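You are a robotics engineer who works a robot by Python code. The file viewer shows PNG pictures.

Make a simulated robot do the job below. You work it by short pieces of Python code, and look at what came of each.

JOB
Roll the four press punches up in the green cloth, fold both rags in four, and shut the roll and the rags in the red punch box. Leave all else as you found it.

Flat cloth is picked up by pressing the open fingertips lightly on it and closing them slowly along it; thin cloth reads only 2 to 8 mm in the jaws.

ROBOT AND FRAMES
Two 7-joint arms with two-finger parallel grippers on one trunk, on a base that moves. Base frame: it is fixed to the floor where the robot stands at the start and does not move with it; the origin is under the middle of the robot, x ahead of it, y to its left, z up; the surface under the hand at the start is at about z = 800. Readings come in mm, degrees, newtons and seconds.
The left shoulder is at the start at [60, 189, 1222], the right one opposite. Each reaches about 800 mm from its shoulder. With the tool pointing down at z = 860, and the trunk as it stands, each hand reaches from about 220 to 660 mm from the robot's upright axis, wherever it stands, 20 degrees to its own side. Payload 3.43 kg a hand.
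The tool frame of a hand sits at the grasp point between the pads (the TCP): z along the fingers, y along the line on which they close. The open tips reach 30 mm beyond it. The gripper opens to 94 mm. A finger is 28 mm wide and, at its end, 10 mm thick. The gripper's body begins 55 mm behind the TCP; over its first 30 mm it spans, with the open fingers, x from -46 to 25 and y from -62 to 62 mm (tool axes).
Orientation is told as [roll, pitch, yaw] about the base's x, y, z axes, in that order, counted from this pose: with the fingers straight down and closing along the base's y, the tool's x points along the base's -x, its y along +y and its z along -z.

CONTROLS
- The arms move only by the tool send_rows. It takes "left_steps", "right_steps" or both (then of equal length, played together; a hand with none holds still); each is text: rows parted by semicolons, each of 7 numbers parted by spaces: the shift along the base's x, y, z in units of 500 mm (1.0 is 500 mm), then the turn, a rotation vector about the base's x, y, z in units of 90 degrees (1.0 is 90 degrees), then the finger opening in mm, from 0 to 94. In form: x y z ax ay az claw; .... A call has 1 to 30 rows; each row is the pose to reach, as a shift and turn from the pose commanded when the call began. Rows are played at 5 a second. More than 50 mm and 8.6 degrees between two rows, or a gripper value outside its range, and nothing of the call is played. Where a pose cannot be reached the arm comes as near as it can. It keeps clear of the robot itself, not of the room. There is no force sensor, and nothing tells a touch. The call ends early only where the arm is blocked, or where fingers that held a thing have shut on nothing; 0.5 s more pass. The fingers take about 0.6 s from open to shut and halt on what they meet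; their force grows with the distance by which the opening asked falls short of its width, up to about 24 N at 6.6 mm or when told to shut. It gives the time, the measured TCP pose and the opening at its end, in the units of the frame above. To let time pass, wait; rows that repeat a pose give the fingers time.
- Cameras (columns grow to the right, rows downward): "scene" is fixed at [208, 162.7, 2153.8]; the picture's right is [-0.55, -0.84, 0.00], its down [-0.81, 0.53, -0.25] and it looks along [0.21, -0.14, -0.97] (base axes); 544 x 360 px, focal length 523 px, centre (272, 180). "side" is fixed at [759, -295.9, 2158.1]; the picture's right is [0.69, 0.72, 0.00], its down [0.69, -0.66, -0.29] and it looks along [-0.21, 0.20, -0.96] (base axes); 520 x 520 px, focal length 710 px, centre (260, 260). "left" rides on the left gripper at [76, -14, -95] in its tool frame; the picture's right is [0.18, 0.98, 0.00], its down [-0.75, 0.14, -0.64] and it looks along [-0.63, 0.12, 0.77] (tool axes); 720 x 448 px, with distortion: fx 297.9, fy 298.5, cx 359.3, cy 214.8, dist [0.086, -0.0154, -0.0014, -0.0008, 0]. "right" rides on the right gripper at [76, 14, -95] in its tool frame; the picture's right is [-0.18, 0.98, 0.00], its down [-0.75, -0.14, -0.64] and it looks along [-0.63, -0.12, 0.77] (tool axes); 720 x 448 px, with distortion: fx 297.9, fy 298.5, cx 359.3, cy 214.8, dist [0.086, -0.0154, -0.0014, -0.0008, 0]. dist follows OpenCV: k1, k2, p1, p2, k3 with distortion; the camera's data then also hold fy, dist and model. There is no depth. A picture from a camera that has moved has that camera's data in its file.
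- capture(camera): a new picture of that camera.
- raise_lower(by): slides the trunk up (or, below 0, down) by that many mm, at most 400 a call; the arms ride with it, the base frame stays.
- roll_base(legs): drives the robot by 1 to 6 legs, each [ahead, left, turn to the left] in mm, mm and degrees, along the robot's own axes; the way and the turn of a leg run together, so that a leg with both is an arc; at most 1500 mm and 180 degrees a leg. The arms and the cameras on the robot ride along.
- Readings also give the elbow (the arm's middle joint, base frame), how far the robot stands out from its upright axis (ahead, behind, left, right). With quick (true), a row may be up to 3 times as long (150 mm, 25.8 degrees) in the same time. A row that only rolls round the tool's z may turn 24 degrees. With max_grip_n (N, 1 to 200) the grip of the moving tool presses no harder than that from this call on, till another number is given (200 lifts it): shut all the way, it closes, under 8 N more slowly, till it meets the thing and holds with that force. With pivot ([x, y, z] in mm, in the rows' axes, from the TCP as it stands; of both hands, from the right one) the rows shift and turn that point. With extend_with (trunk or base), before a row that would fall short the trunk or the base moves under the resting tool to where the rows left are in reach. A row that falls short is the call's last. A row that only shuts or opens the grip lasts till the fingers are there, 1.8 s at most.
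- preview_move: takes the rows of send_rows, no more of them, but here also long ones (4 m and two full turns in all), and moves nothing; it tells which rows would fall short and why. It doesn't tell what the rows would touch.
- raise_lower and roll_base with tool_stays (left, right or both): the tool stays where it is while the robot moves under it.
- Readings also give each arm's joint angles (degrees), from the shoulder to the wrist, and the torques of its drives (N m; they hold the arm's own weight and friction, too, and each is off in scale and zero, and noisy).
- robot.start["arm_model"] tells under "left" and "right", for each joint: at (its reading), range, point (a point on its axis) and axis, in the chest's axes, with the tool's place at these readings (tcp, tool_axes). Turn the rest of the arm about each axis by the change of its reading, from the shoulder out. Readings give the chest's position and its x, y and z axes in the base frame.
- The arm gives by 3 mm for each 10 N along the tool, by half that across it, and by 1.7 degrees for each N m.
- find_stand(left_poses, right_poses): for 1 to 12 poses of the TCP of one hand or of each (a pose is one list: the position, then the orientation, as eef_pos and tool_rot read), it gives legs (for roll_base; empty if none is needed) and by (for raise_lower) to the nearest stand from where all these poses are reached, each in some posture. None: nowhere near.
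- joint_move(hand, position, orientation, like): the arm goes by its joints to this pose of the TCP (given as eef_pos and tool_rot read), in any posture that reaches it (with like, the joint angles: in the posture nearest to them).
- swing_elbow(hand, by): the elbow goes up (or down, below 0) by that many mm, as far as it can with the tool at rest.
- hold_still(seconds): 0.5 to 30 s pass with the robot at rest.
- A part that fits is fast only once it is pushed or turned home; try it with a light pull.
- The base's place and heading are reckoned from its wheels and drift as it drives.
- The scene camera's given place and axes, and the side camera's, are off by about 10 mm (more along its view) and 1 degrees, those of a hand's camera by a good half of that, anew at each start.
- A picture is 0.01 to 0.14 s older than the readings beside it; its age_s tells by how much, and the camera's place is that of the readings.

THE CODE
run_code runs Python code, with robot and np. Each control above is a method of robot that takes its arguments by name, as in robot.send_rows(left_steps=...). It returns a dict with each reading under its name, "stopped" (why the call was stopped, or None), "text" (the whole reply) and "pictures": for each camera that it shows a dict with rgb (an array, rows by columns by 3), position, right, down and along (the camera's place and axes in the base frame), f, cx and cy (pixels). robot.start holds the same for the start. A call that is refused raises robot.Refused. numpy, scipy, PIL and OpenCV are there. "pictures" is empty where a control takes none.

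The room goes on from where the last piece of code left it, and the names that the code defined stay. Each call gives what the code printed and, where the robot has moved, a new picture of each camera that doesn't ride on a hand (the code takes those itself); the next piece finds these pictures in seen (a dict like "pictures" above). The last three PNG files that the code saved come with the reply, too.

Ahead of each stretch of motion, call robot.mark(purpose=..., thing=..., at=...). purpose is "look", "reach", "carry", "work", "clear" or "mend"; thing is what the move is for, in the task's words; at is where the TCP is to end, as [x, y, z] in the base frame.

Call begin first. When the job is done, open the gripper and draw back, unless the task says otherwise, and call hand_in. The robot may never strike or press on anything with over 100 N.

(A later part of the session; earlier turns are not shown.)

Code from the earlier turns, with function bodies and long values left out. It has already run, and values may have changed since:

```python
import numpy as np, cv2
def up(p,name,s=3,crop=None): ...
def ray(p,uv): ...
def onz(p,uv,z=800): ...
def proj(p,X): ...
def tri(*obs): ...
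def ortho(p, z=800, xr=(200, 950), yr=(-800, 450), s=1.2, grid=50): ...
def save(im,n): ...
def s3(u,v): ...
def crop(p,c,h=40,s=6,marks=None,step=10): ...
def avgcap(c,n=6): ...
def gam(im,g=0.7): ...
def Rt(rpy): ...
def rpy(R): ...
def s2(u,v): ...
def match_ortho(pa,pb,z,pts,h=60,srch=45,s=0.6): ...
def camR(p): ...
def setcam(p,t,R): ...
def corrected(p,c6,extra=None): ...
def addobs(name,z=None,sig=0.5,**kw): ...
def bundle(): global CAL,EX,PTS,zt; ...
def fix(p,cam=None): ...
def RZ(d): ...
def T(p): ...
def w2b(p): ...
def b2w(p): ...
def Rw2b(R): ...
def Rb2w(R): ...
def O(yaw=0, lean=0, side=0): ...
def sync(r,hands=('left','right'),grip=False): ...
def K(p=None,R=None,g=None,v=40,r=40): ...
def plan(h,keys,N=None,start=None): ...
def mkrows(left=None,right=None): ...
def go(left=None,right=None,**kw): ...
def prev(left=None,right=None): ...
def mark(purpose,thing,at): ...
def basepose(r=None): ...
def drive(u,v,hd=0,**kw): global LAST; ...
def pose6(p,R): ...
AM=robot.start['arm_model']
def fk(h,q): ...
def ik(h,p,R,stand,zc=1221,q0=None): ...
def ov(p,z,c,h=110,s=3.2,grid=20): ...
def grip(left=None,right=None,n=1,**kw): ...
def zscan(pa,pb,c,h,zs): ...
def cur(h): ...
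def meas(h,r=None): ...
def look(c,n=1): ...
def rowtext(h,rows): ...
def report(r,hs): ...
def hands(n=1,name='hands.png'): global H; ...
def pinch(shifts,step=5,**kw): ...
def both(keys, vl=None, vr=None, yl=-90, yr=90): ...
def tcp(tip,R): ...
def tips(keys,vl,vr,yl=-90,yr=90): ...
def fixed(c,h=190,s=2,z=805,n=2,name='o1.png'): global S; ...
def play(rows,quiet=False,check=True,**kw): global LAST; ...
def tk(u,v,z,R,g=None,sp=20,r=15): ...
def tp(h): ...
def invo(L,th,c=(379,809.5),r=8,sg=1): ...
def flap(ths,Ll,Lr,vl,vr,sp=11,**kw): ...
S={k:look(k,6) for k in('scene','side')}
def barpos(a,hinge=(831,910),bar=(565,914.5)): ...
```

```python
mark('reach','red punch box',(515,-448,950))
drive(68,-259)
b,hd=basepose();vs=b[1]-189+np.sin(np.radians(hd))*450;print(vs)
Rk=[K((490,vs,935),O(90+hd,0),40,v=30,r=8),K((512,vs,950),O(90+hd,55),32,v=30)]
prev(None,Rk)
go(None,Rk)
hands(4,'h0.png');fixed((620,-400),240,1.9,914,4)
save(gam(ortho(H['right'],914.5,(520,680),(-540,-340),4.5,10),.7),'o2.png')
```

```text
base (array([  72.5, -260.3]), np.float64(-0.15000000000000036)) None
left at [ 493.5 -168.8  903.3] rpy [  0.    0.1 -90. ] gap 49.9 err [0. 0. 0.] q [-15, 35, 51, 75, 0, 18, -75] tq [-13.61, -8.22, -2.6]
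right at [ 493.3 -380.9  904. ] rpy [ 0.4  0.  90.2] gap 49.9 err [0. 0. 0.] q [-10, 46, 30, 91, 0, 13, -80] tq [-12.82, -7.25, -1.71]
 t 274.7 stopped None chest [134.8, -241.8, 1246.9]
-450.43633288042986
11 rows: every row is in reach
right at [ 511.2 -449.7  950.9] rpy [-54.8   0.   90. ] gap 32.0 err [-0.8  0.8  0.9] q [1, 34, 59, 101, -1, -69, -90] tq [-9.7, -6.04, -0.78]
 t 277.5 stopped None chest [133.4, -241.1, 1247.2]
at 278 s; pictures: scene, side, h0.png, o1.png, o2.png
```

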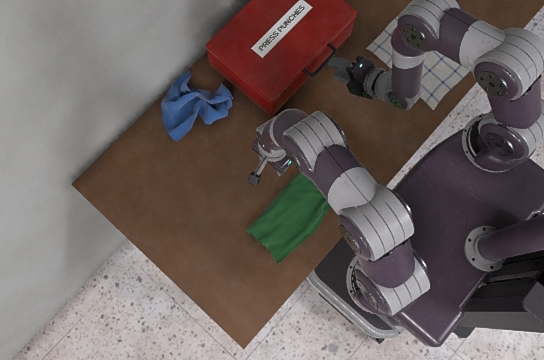

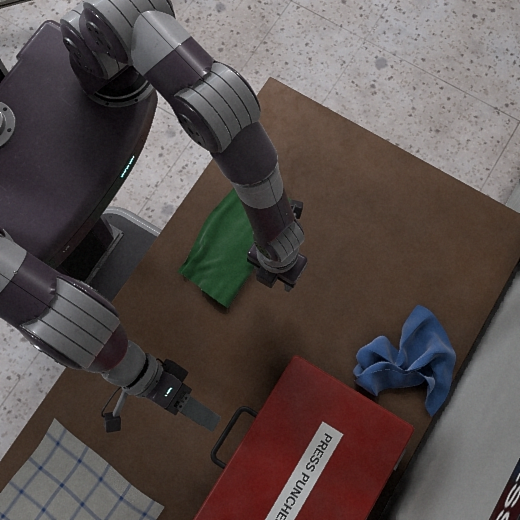

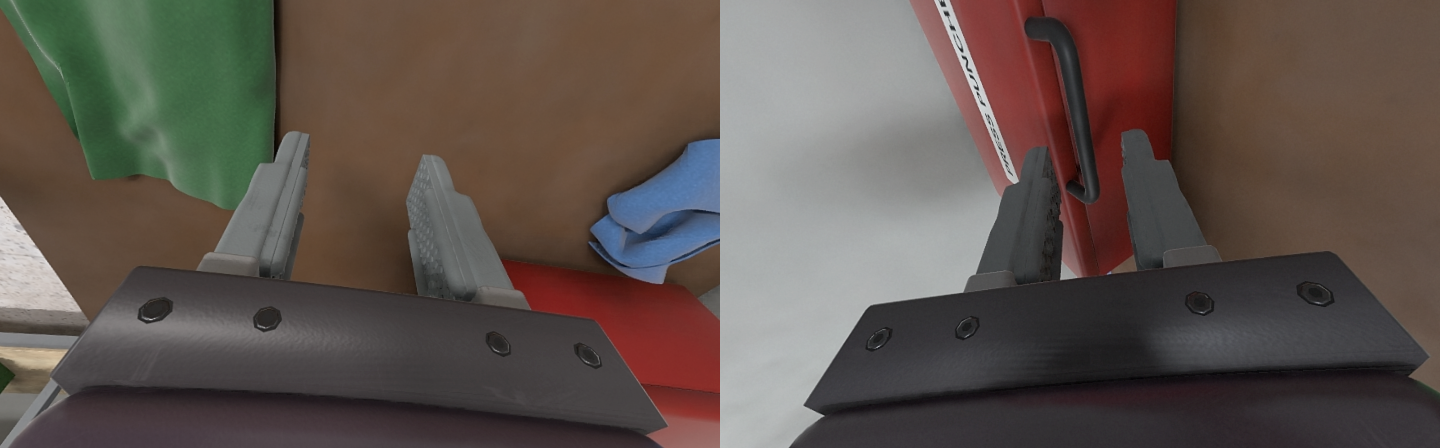

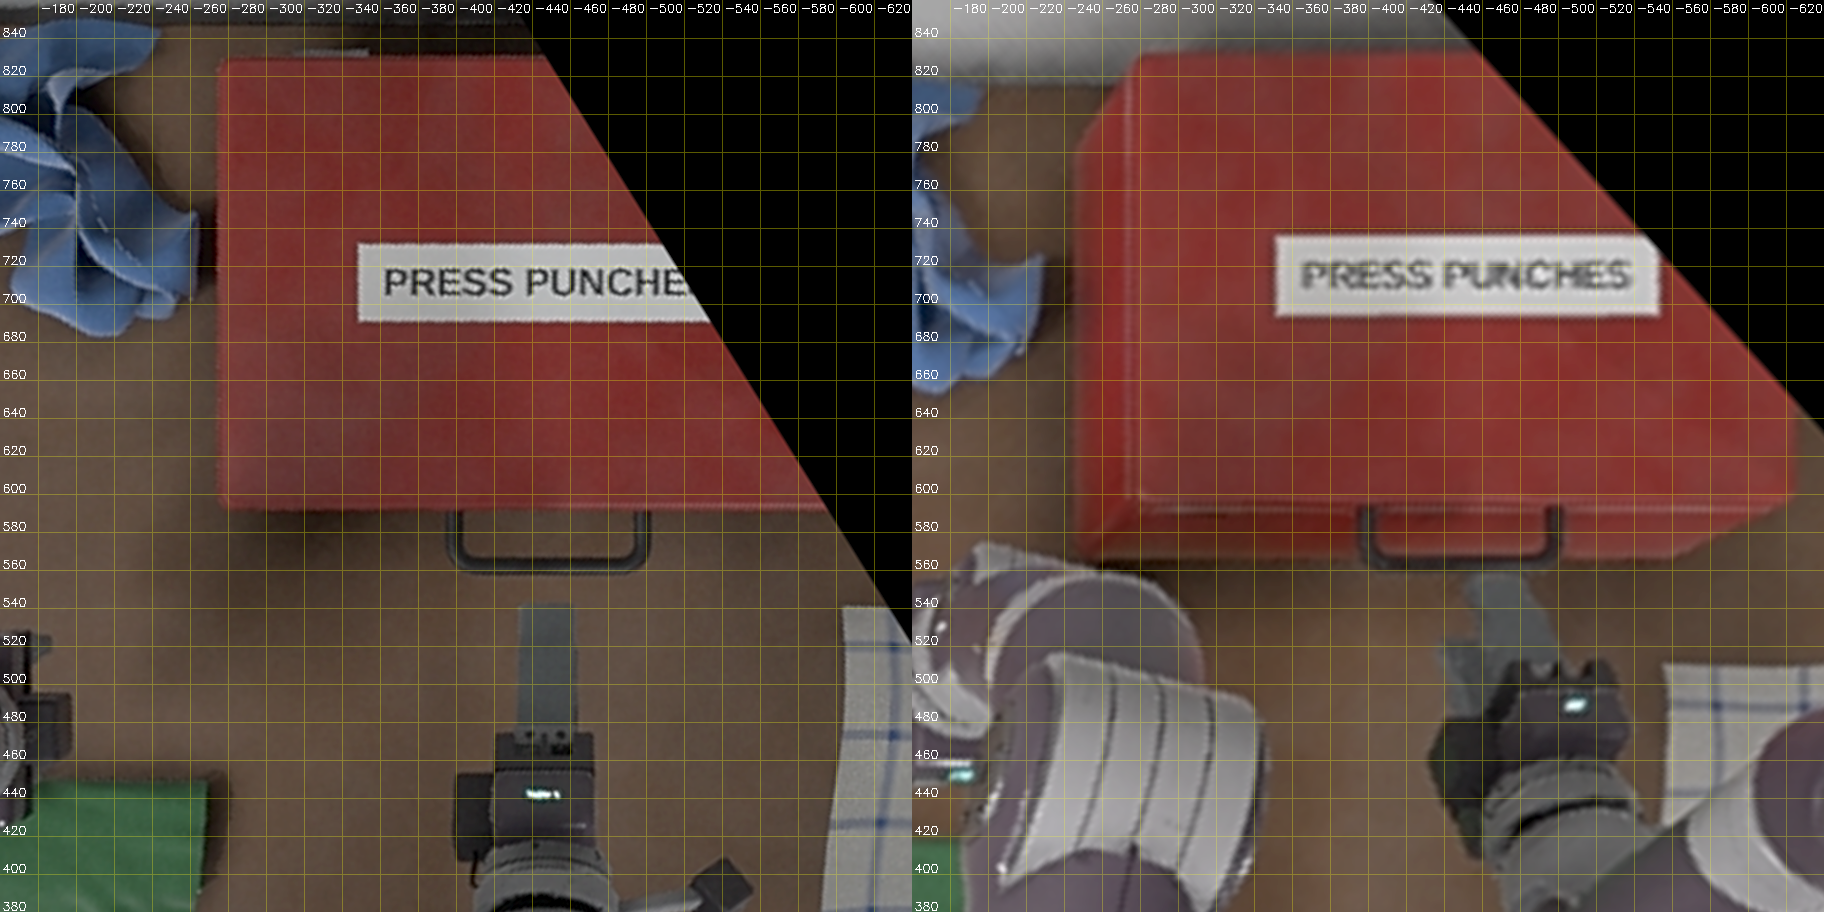

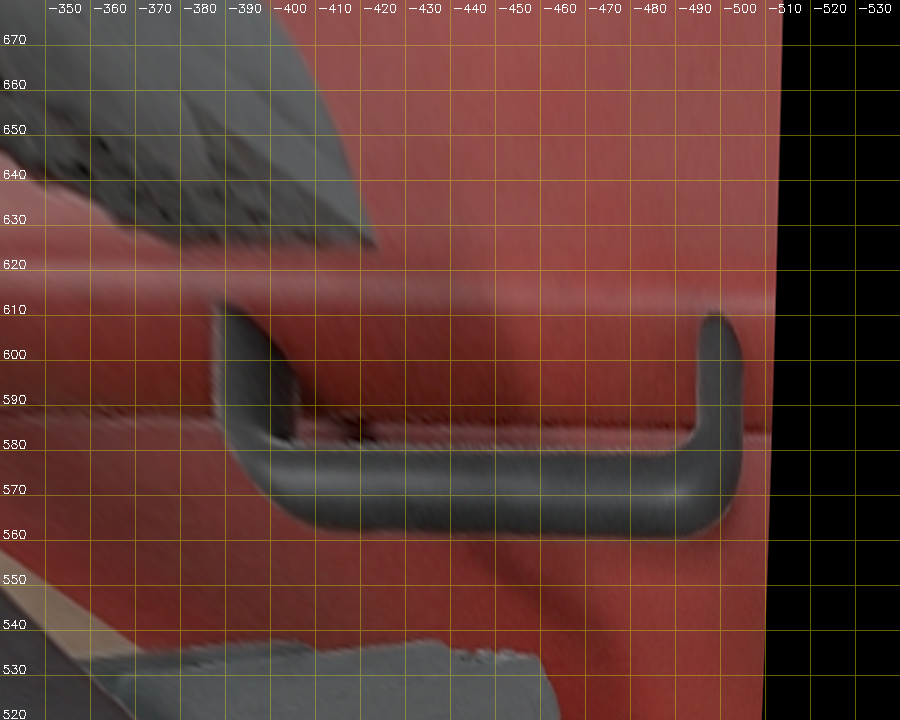

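```python
HG=(835,908);BAR=(566.5,917.4)
def lidk(a,l,g,sp=22,d=12,r=25):
    u,z=barpos(a,HG,BAR);R=O(90+hd,l);return K(np.array([u,vs,z])-d*R[:,2],R,g,sp,r)
k0=lidk(0,56,20,12,12,0)
mark('reach','red punch box',k0['p'])
go(None,[lidk(0,56,22,16,36,8),k0])
grip(right=13,quiet=True)
hands(1,'h1.png')
ks=[lidk(a,l,13,sp) for a,l,sp in[(4,57,10),(12,58,20),(22,60,26),(32,61,26),(42,62,26),(52,62,26),(62,62,26),(72,62,20)]]
mark('work','red punch box',ks[-1]['p'])
prev(None,ks)
go(None,ks)
hands(2,'h0.png');fixed((720,-400),240,1.9,908,3)
```

```text
right at [ 555.7 -449.8  924.1] rpy [-55.9  -0.1  89.9] gap 21.1 err [-0.8  0.6 -0. ] q [1, 42, 56, 90, -1, -64, -90] tq [-11.76, -6.29, -0.79]
 t 278.8 stopped None chest [133.8, -241.0, 1247.2]
17 rows: every row is in reach
right at [ 750.7 -449.8 1171.3] rpy [-61.6  -0.3  89.9] gap 13.4 err [ 0.3  0.7 -0.6] q [0, 30, 28, 80, -1, -19, -89] tq [-15.56, -11.3, -6.33]
 t 283.2 stopped None chest [134.2, -240.9, 1247.2]
at 283 s; pictures: scene, side, h1.png, h0.png, o1.png
```

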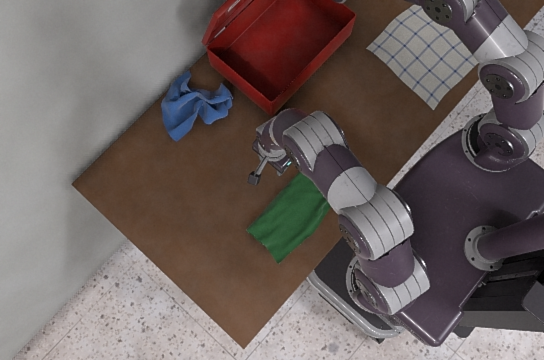

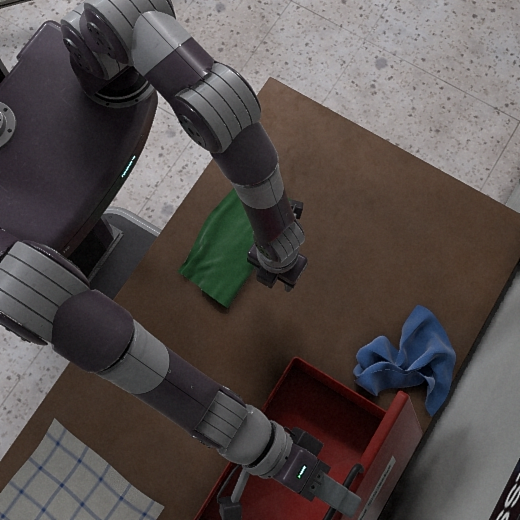

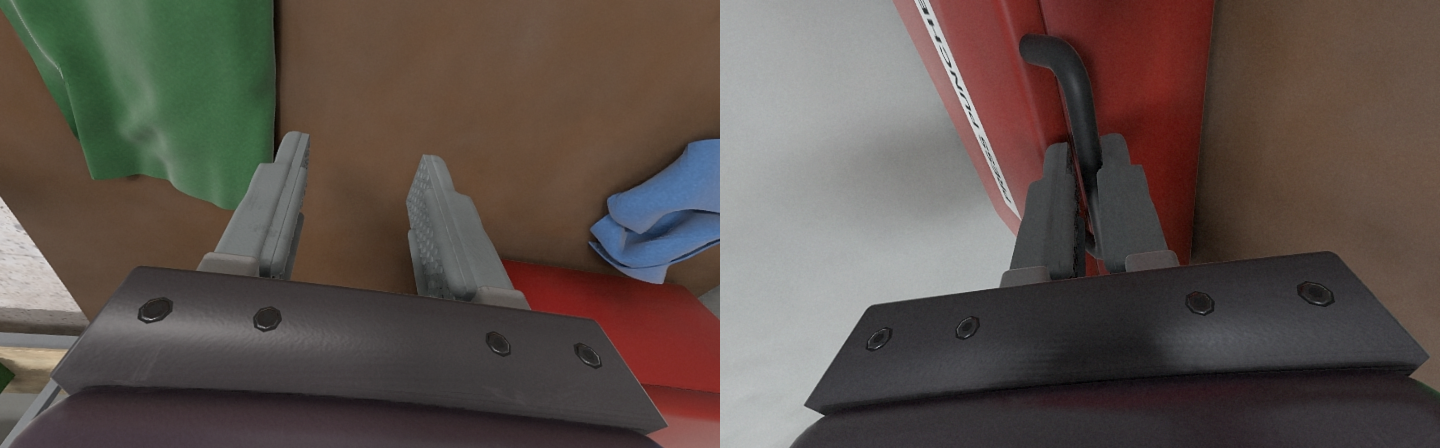

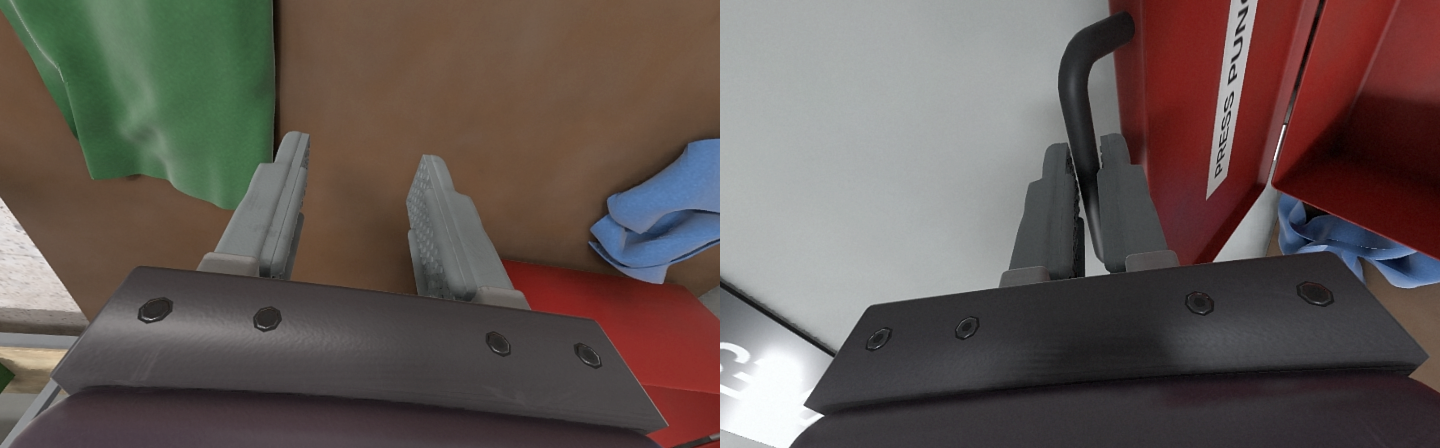

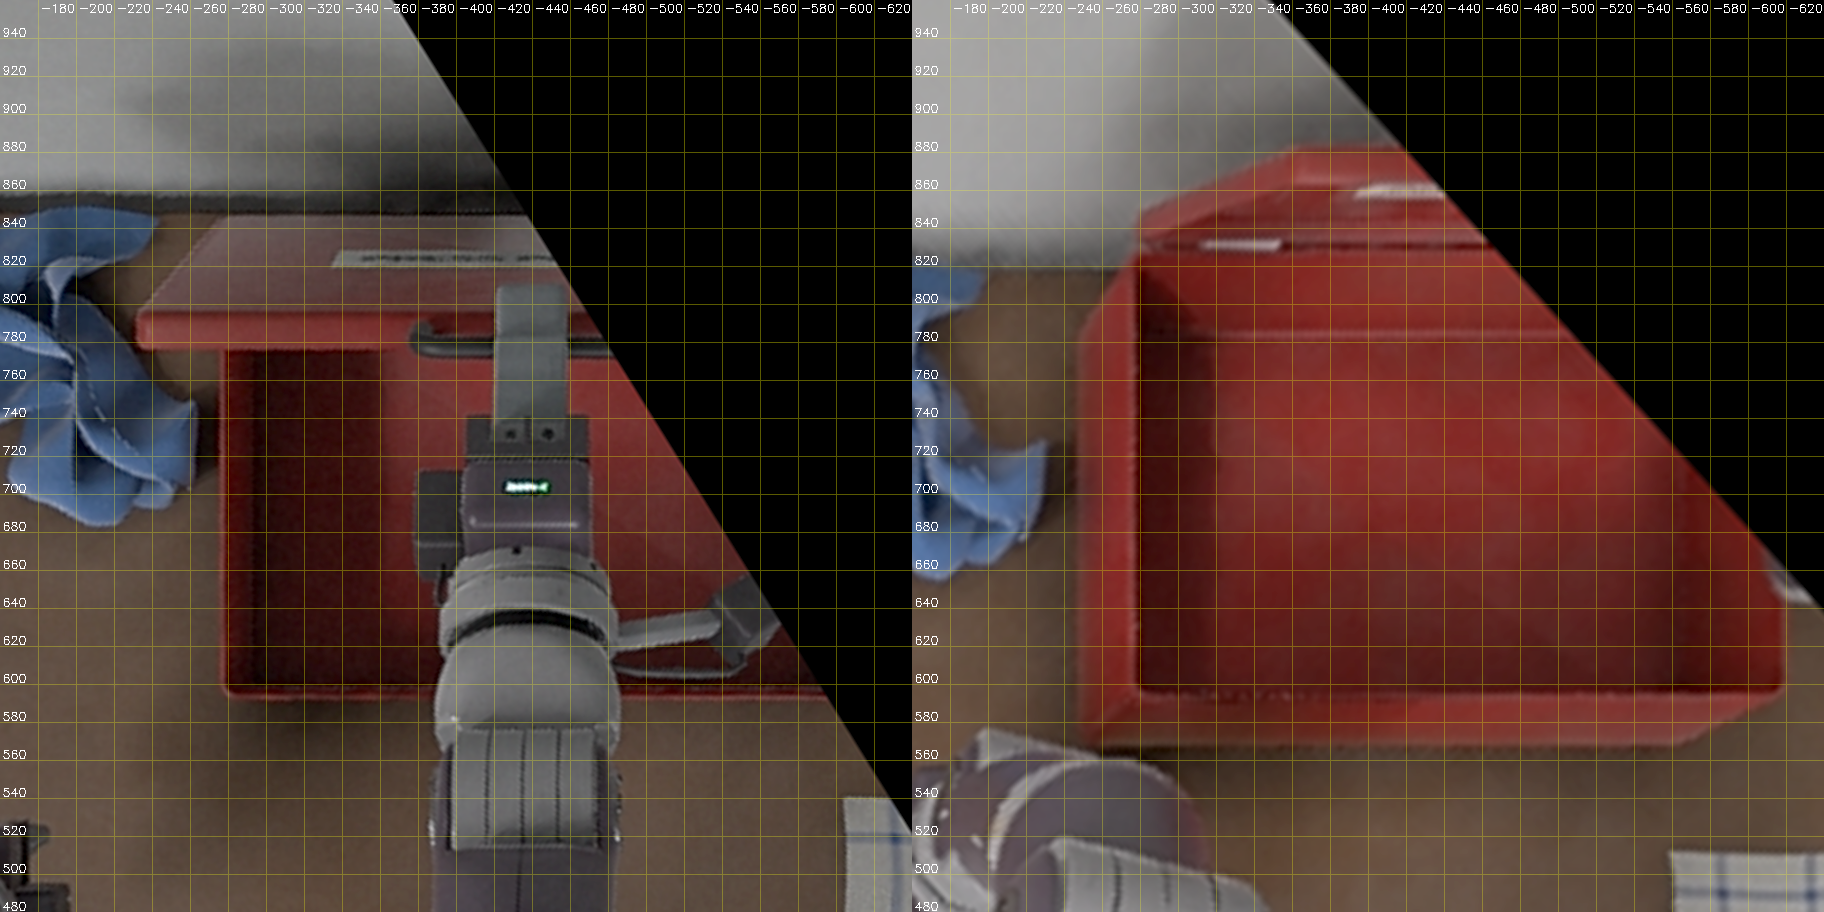

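```python
save(gam(np.hstack([crop(S['side'],(480,470),(45,50),7),crop(H['right'],(70,350),(70,100),3.5)]),.7),'o1.png')
def uz(p,px):
    o,d=ray(p,px);return o[[0,2]],d[[0,2]]/np.linalg.norm(d[[0,2]])
for a in[(0,283),(110,352)]:
  for b in[(519,438),(480,510)]:
    o1,d1=uz(H['right'],a);o2,d2=uz(S['side'],b);t=np.linalg.solve(np.c_[d1,-d2],o2-o1);print(o1+t[0]*d1)
```

```text
[ 865.8 1350.2]
[ 863.7 1348.8]
[ 865.7 1350.2]
[ 863.7 1348.8]
at 283 s; pictures: o1.png
```

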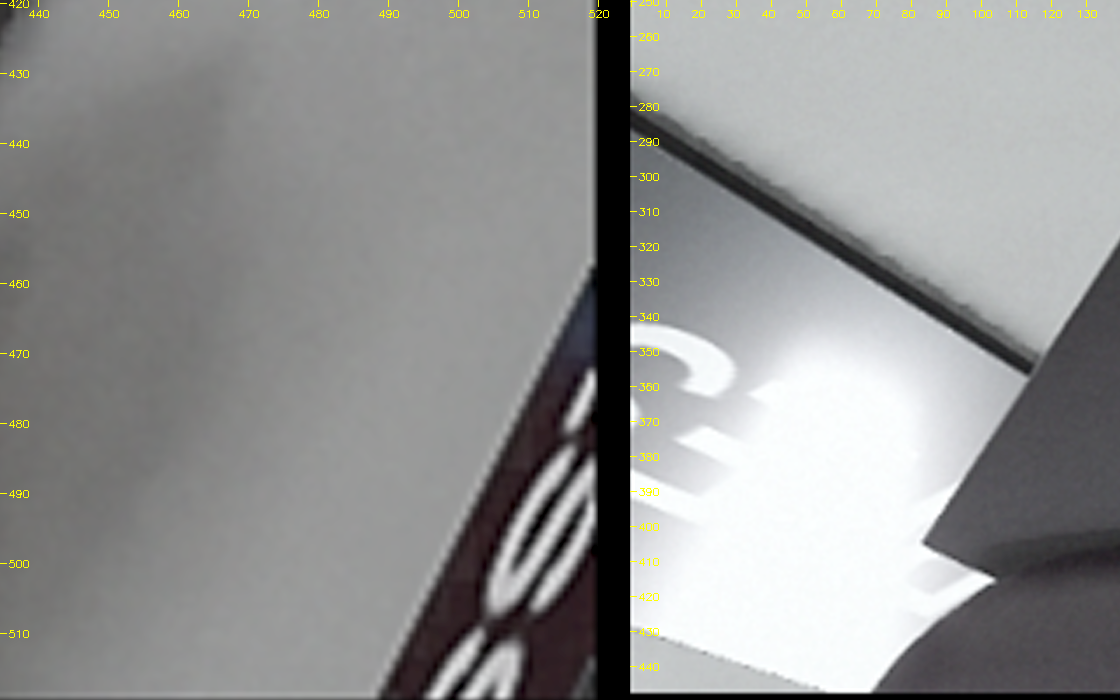

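```python
for a in[(0,286),(112,356.5),(0,279),(115,351)]:
  for b in[(519.5,457),(488.5,519.5)]:
    o1,d1=uz(H['right'],a);o2,d2=uz(S['side'],b);t=np.linalg.solve(np.c_[d1,-d2],o2-o1);print(a,b,o1+t[0]*d1)
print(S['side']['position'],H['right']['position'])
save(gam(np.hstack([crop(S['side'],(420,420),(100,100),4.5),crop(S['scene'],(110,110),(110,110),4.09)[:900]] ) if False else crop(S['side'],(420,420),(100,100),4.5),.6),'o1.png')
```

```text
(0, 286) (519.5, 457) [ 873.1 1356.6]
(0, 286) (488.5, 519.5) [ 873.3 1356.7]
(112, 356.5) (519.5, 457) [ 873.  1357.1]
(112, 356.5) (488.5, 519.5) [ 873.2 1357.2]
(0, 279) (519.5, 457) [ 873.8 1354.1]
(0, 279) (488.5, 519.5) [ 874.1 1354.2]
(115, 351) (519.5, 457) [ 874.  1353.6]
(115, 351) (488.5, 519.5) [ 874.2 1353.7]
[ 646.5 -472.6 2144.2] [ 662.6 -523.9 1208.6]
at 283 s; pictures: o1.png
```

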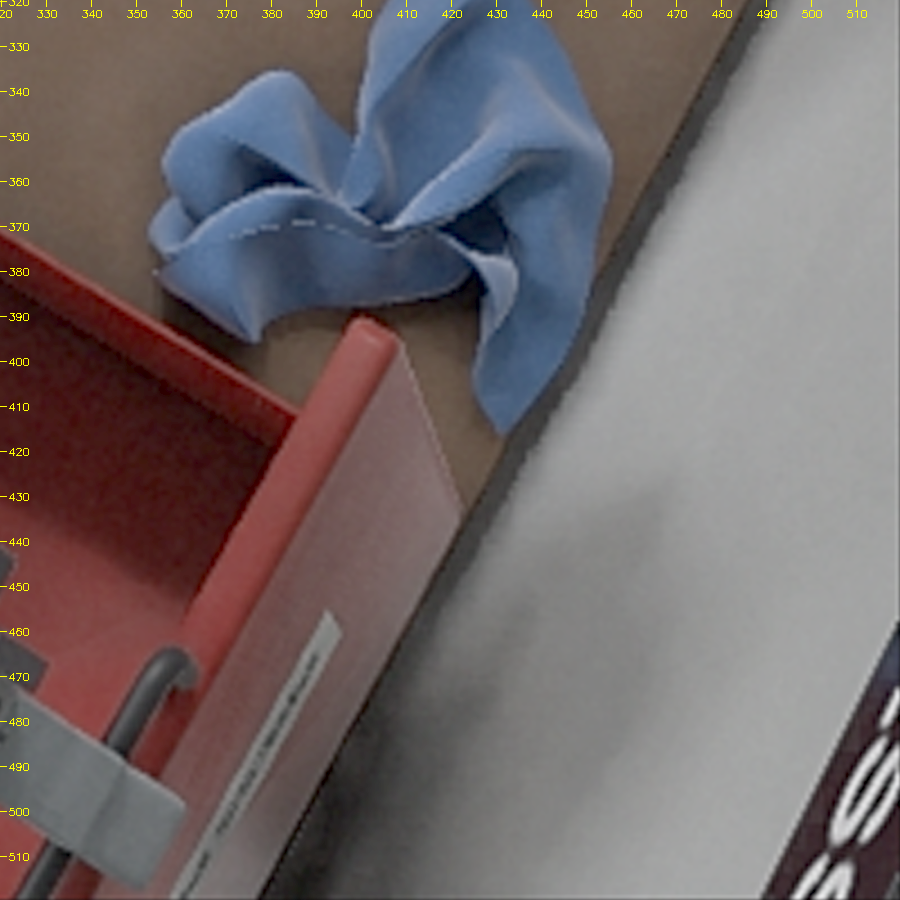

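```python
ks=[lidk(81,62,13,16),lidk(89,62,13,10,13)]
mark('work','red punch box',ks[-1]['p'])
prev(None,ks)
go(None,ks)
hands(2,'h0.png')
save(gam(crop(H['right'],(380,150),(120,150),3),.7),'o1.png')
```

```text
8 rows: every row is in reach
right at [ 828.4 -449.8 1182.4] rpy [-61.7  -0.2  89.8] gap 13.4 err [ 0.2  0.7 -0.3] q [0, 46, 18, 60, -4, -6, -86] tq [-17.53, -12.38, -7.04]
 t 285.7 stopped None chest [134.2, -240.7, 1247.2]
at 286 s; pictures: scene, side, h0.png, o1.png
```

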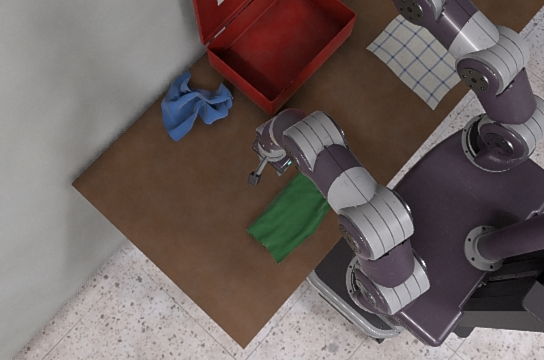

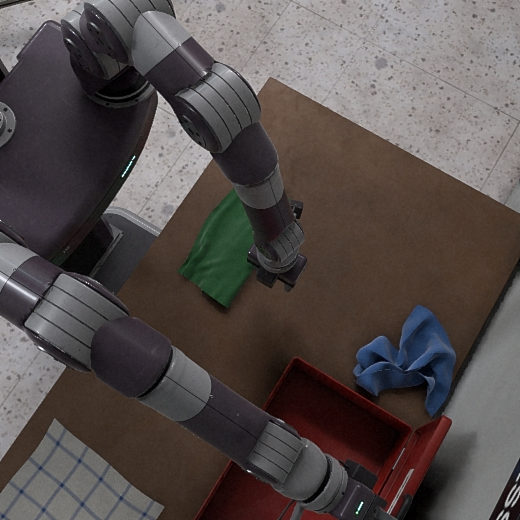

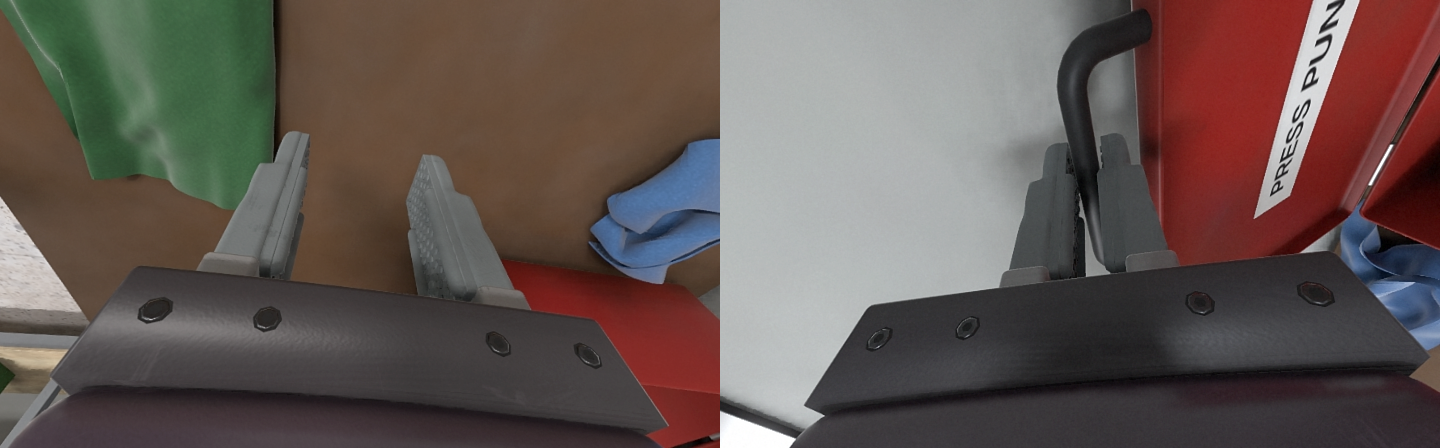

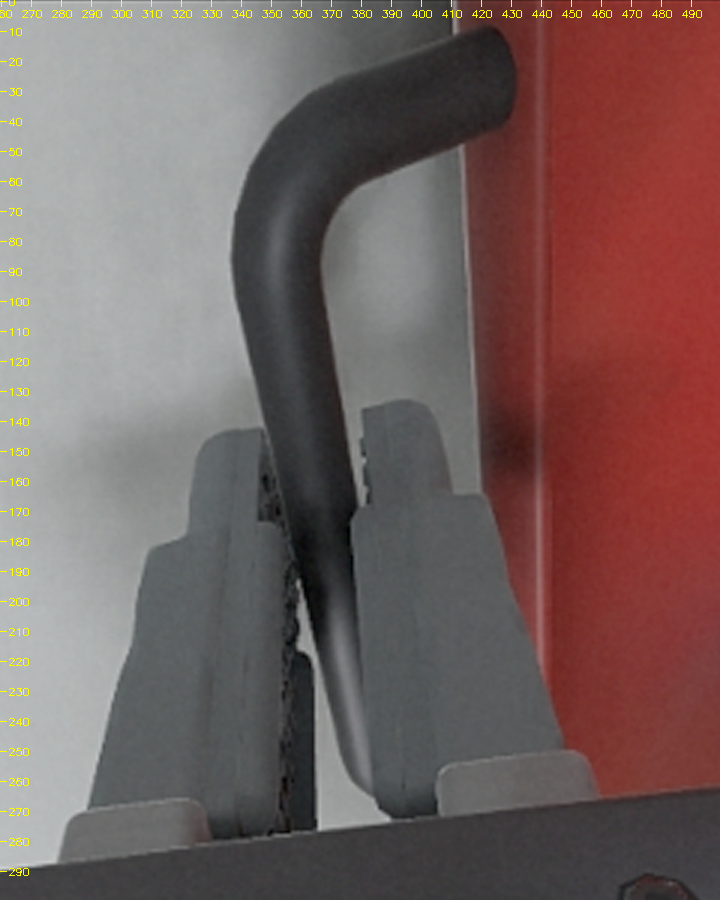

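```python
k=lidk(92.5,62,13,6,21,0);R=k['R'];nrm=np.array([R[2,2]*-1,0,R[0,2]]);print(nrm)
go(None,[k,K(k['p']+5*nrm-4*R[:,2],R,24,4)])
hands(2,'h0.png');fixed((760,-400),200,2.2,908,3)
save(gam(crop(H['right'],(380,150),(120,150),3),.7),'o2.png')
```

```text
[0.5 0.  0.9]
right at [ 836.3 -449.8 1191. ] rpy [-61.6  -0.3  89.7] gap 22.7 err [-0.1  0.6 -1. ] q [0, 47, 15, 58, -6, -3, -84] tq [-20.96, -14.67, -9.25]
 t 287.2 stopped None chest [135.2, -240.9, 1247.1]
at 287 s; pictures: scene, side, h0.png, o1.png, o2.png
```

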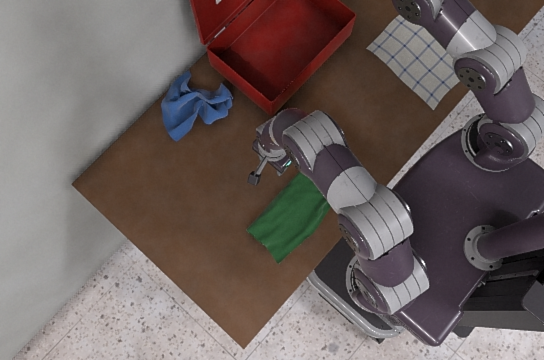

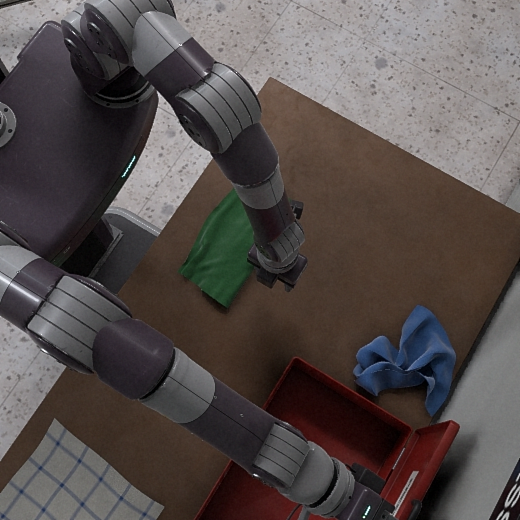

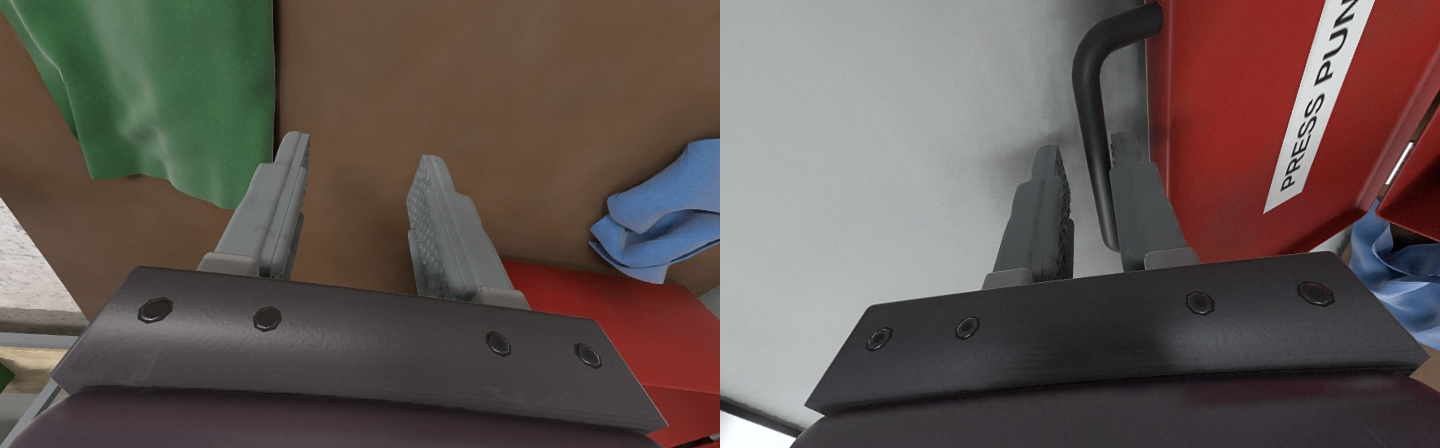

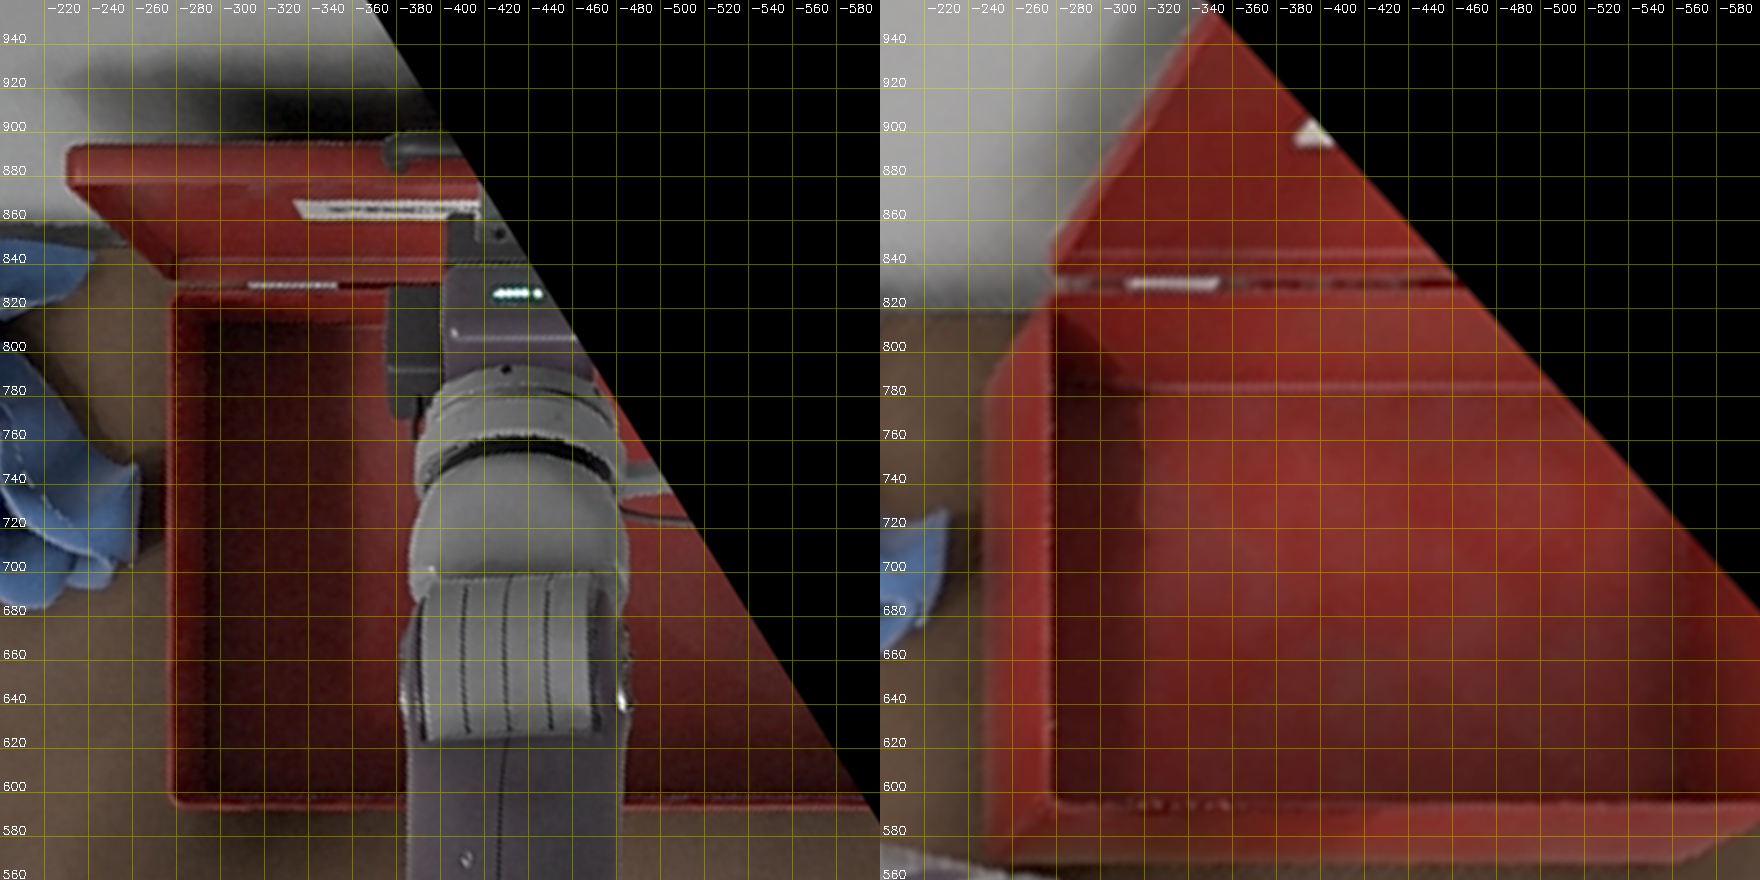

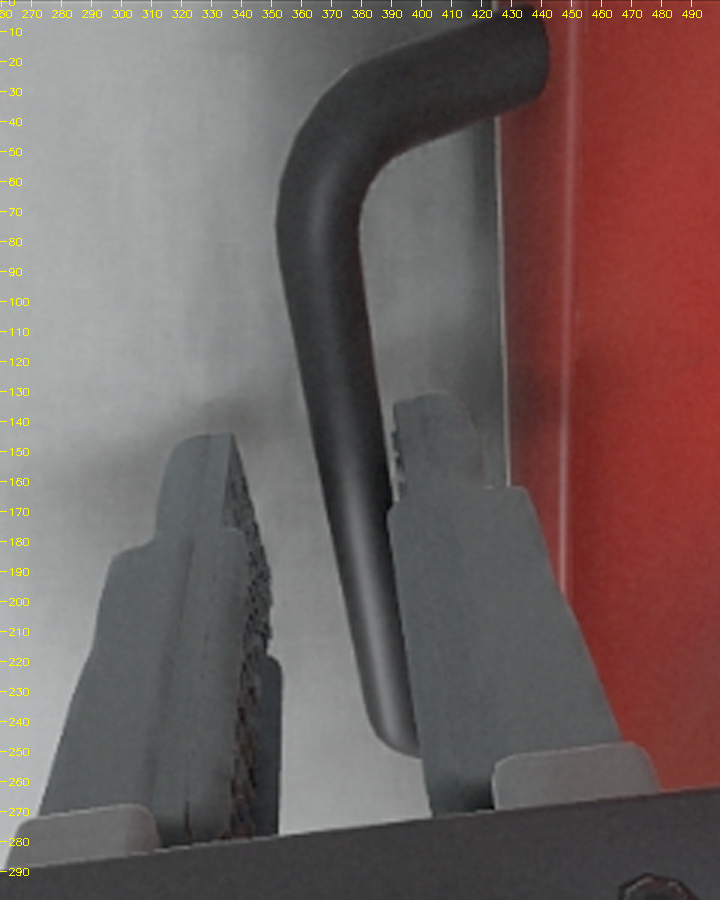

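```python
p,R,g=cur('right')
mark('clear','red punch box',p+[-35,0,0])
go(None,[K(p+[-35,0,0],R,24,14)])
hands(2,'h0.png');fixed((760,-400),200,2.2,908,3)
```

```text
right at [ 801.1 -449.7 1193.5] rpy [-62.1   0.   89.8] gap 25.0 err [-0.3  0.7  1.5] q [0, 38, 21, 68, -1, -10, -89] tq [-14.75, -11.31, -6.18]
 t 288.2 stopped None chest [134.1, -241.0, 1247.0]
at 288 s; pictures: scene, side, h0.png, o1.png
```

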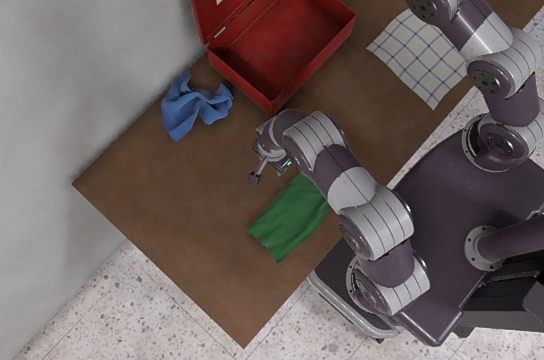

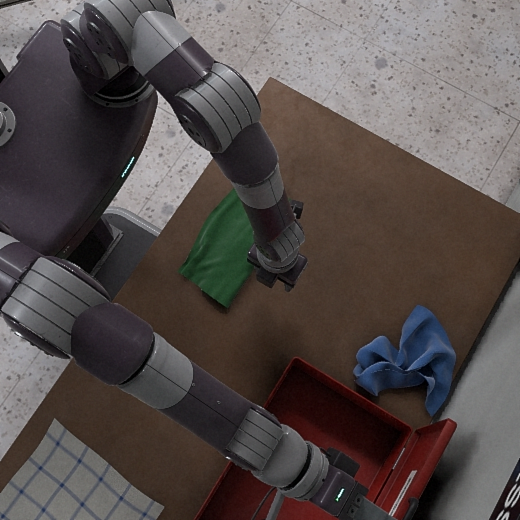

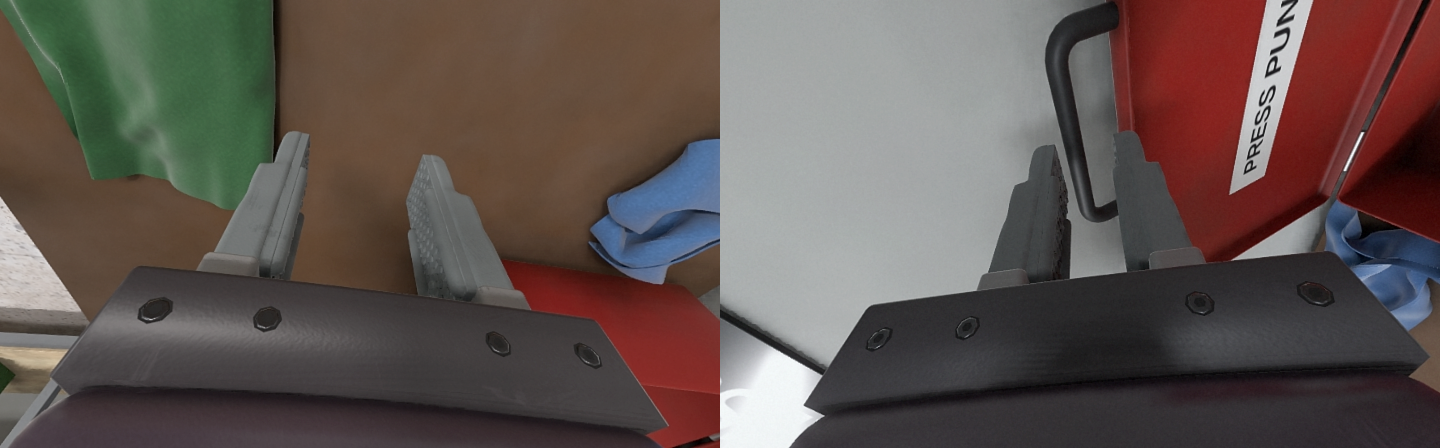

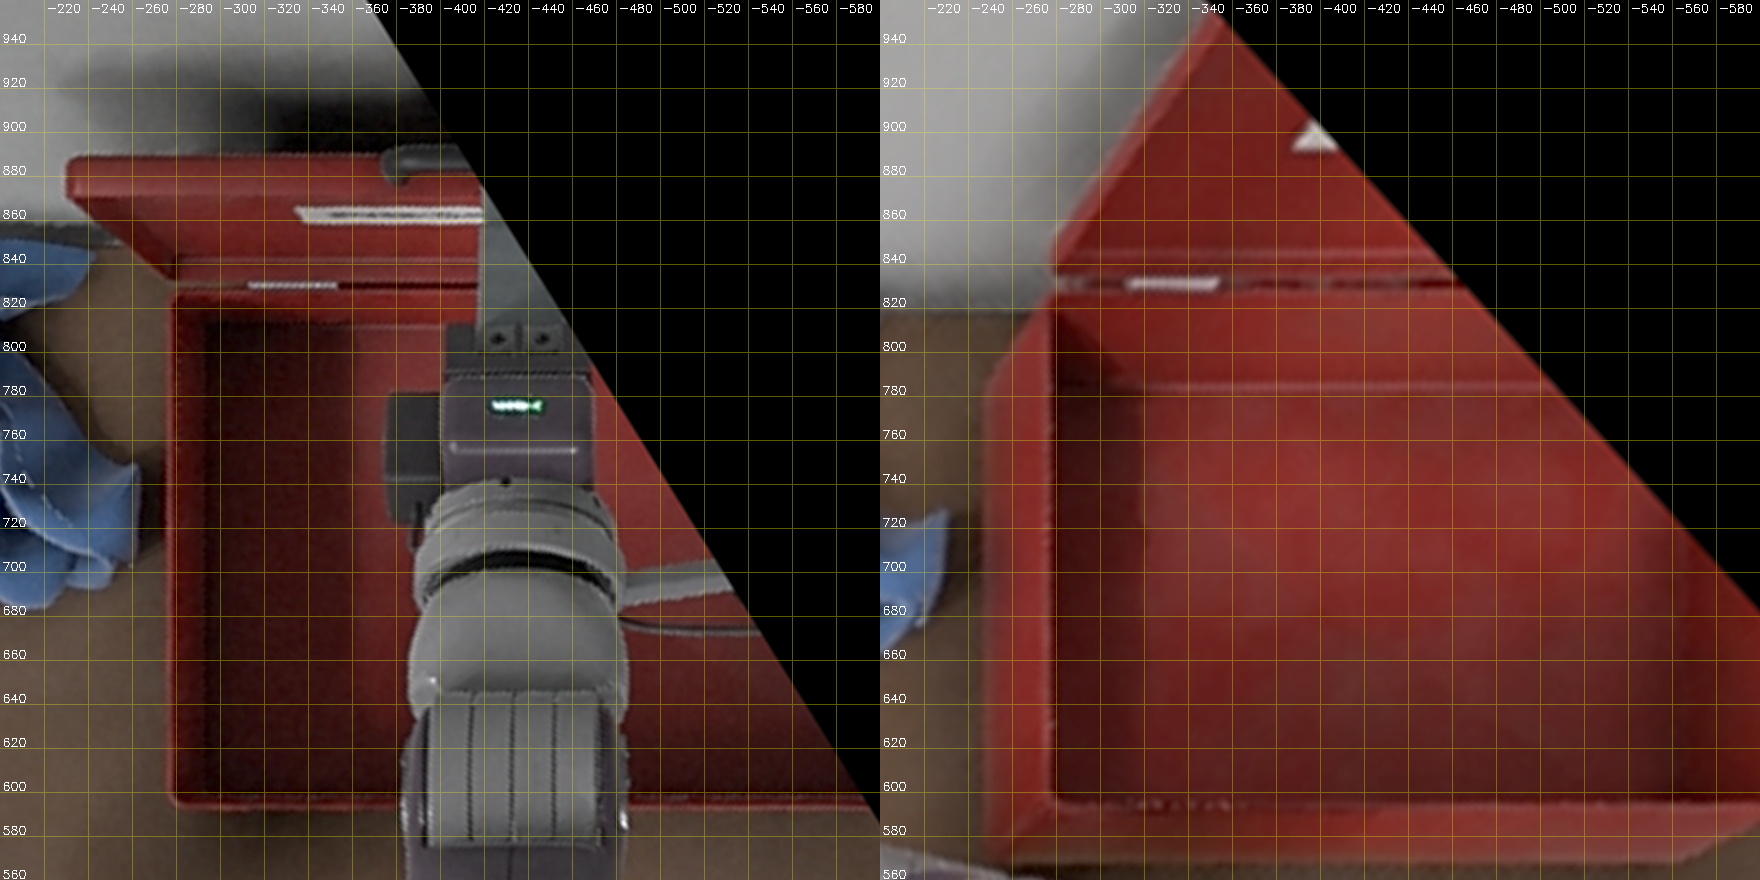

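```python
R=O(90+hd,66)
mark('work','red punch box',tcp((856,vs,1177),R))
go(None,[tk(828,vs,1177,R,0,8,3),tk(856,vs,1177,R,0,7,0)])
fixed((760,-400),200,2.2,908,2,'o2.png')
mark('reach','roll',(403,-222,890))
Rk=[tk(780,vs,1165,R,0,30,40),K((600,vs,1060),O(90+hd,25),40,45,40),K((490,vs+10,980),O(90,0),70,45,50),K((403,-226,885),O(90),86,45)]
Lk=[K((403,-18,885),O(-90),86,45)]
prev(Lk,Rk)
go(Lk,Rk)
hands(4,'h0.png');fixed((580,-300),330,1.4,810,3)
```

```text
right at [ 827.8 -449.8 1189.7] rpy [-65.9  -0.1  89.8] gap 0.0 err [-0.8  0.6  0.5] q [0, 44, 20, 62, -1, -12, -89] tq [-15.93, -11.6, -6.33]
 t 289.9 stopped None chest [134.1, -241.0, 1246.9]
18 rows: every row is in reach
left at [402.1 -16.3 885.1] rpy [ -0.1  -0.1 -90.2] gap 85.1 err [-0.9  1.7  0.1] q [12, 26, 62, 89, 2, 2, -104] tq [-10.65, -6.55, -2.02]
right at [ 402.5 -225.5  885.4] rpy [-0.2  0.1 90.3] gap 84.5 err [-0.5  0.5  0.4] q [-39, 44, 38, 89, -1, 9, -50] tq [-12.0, -7.31, -1.97]
 t 294.8 stopped None chest [132.8, -239.6, 1247.0]
at 295 s; pictures: scene, side, o2.png, h0.png, o1.png
```

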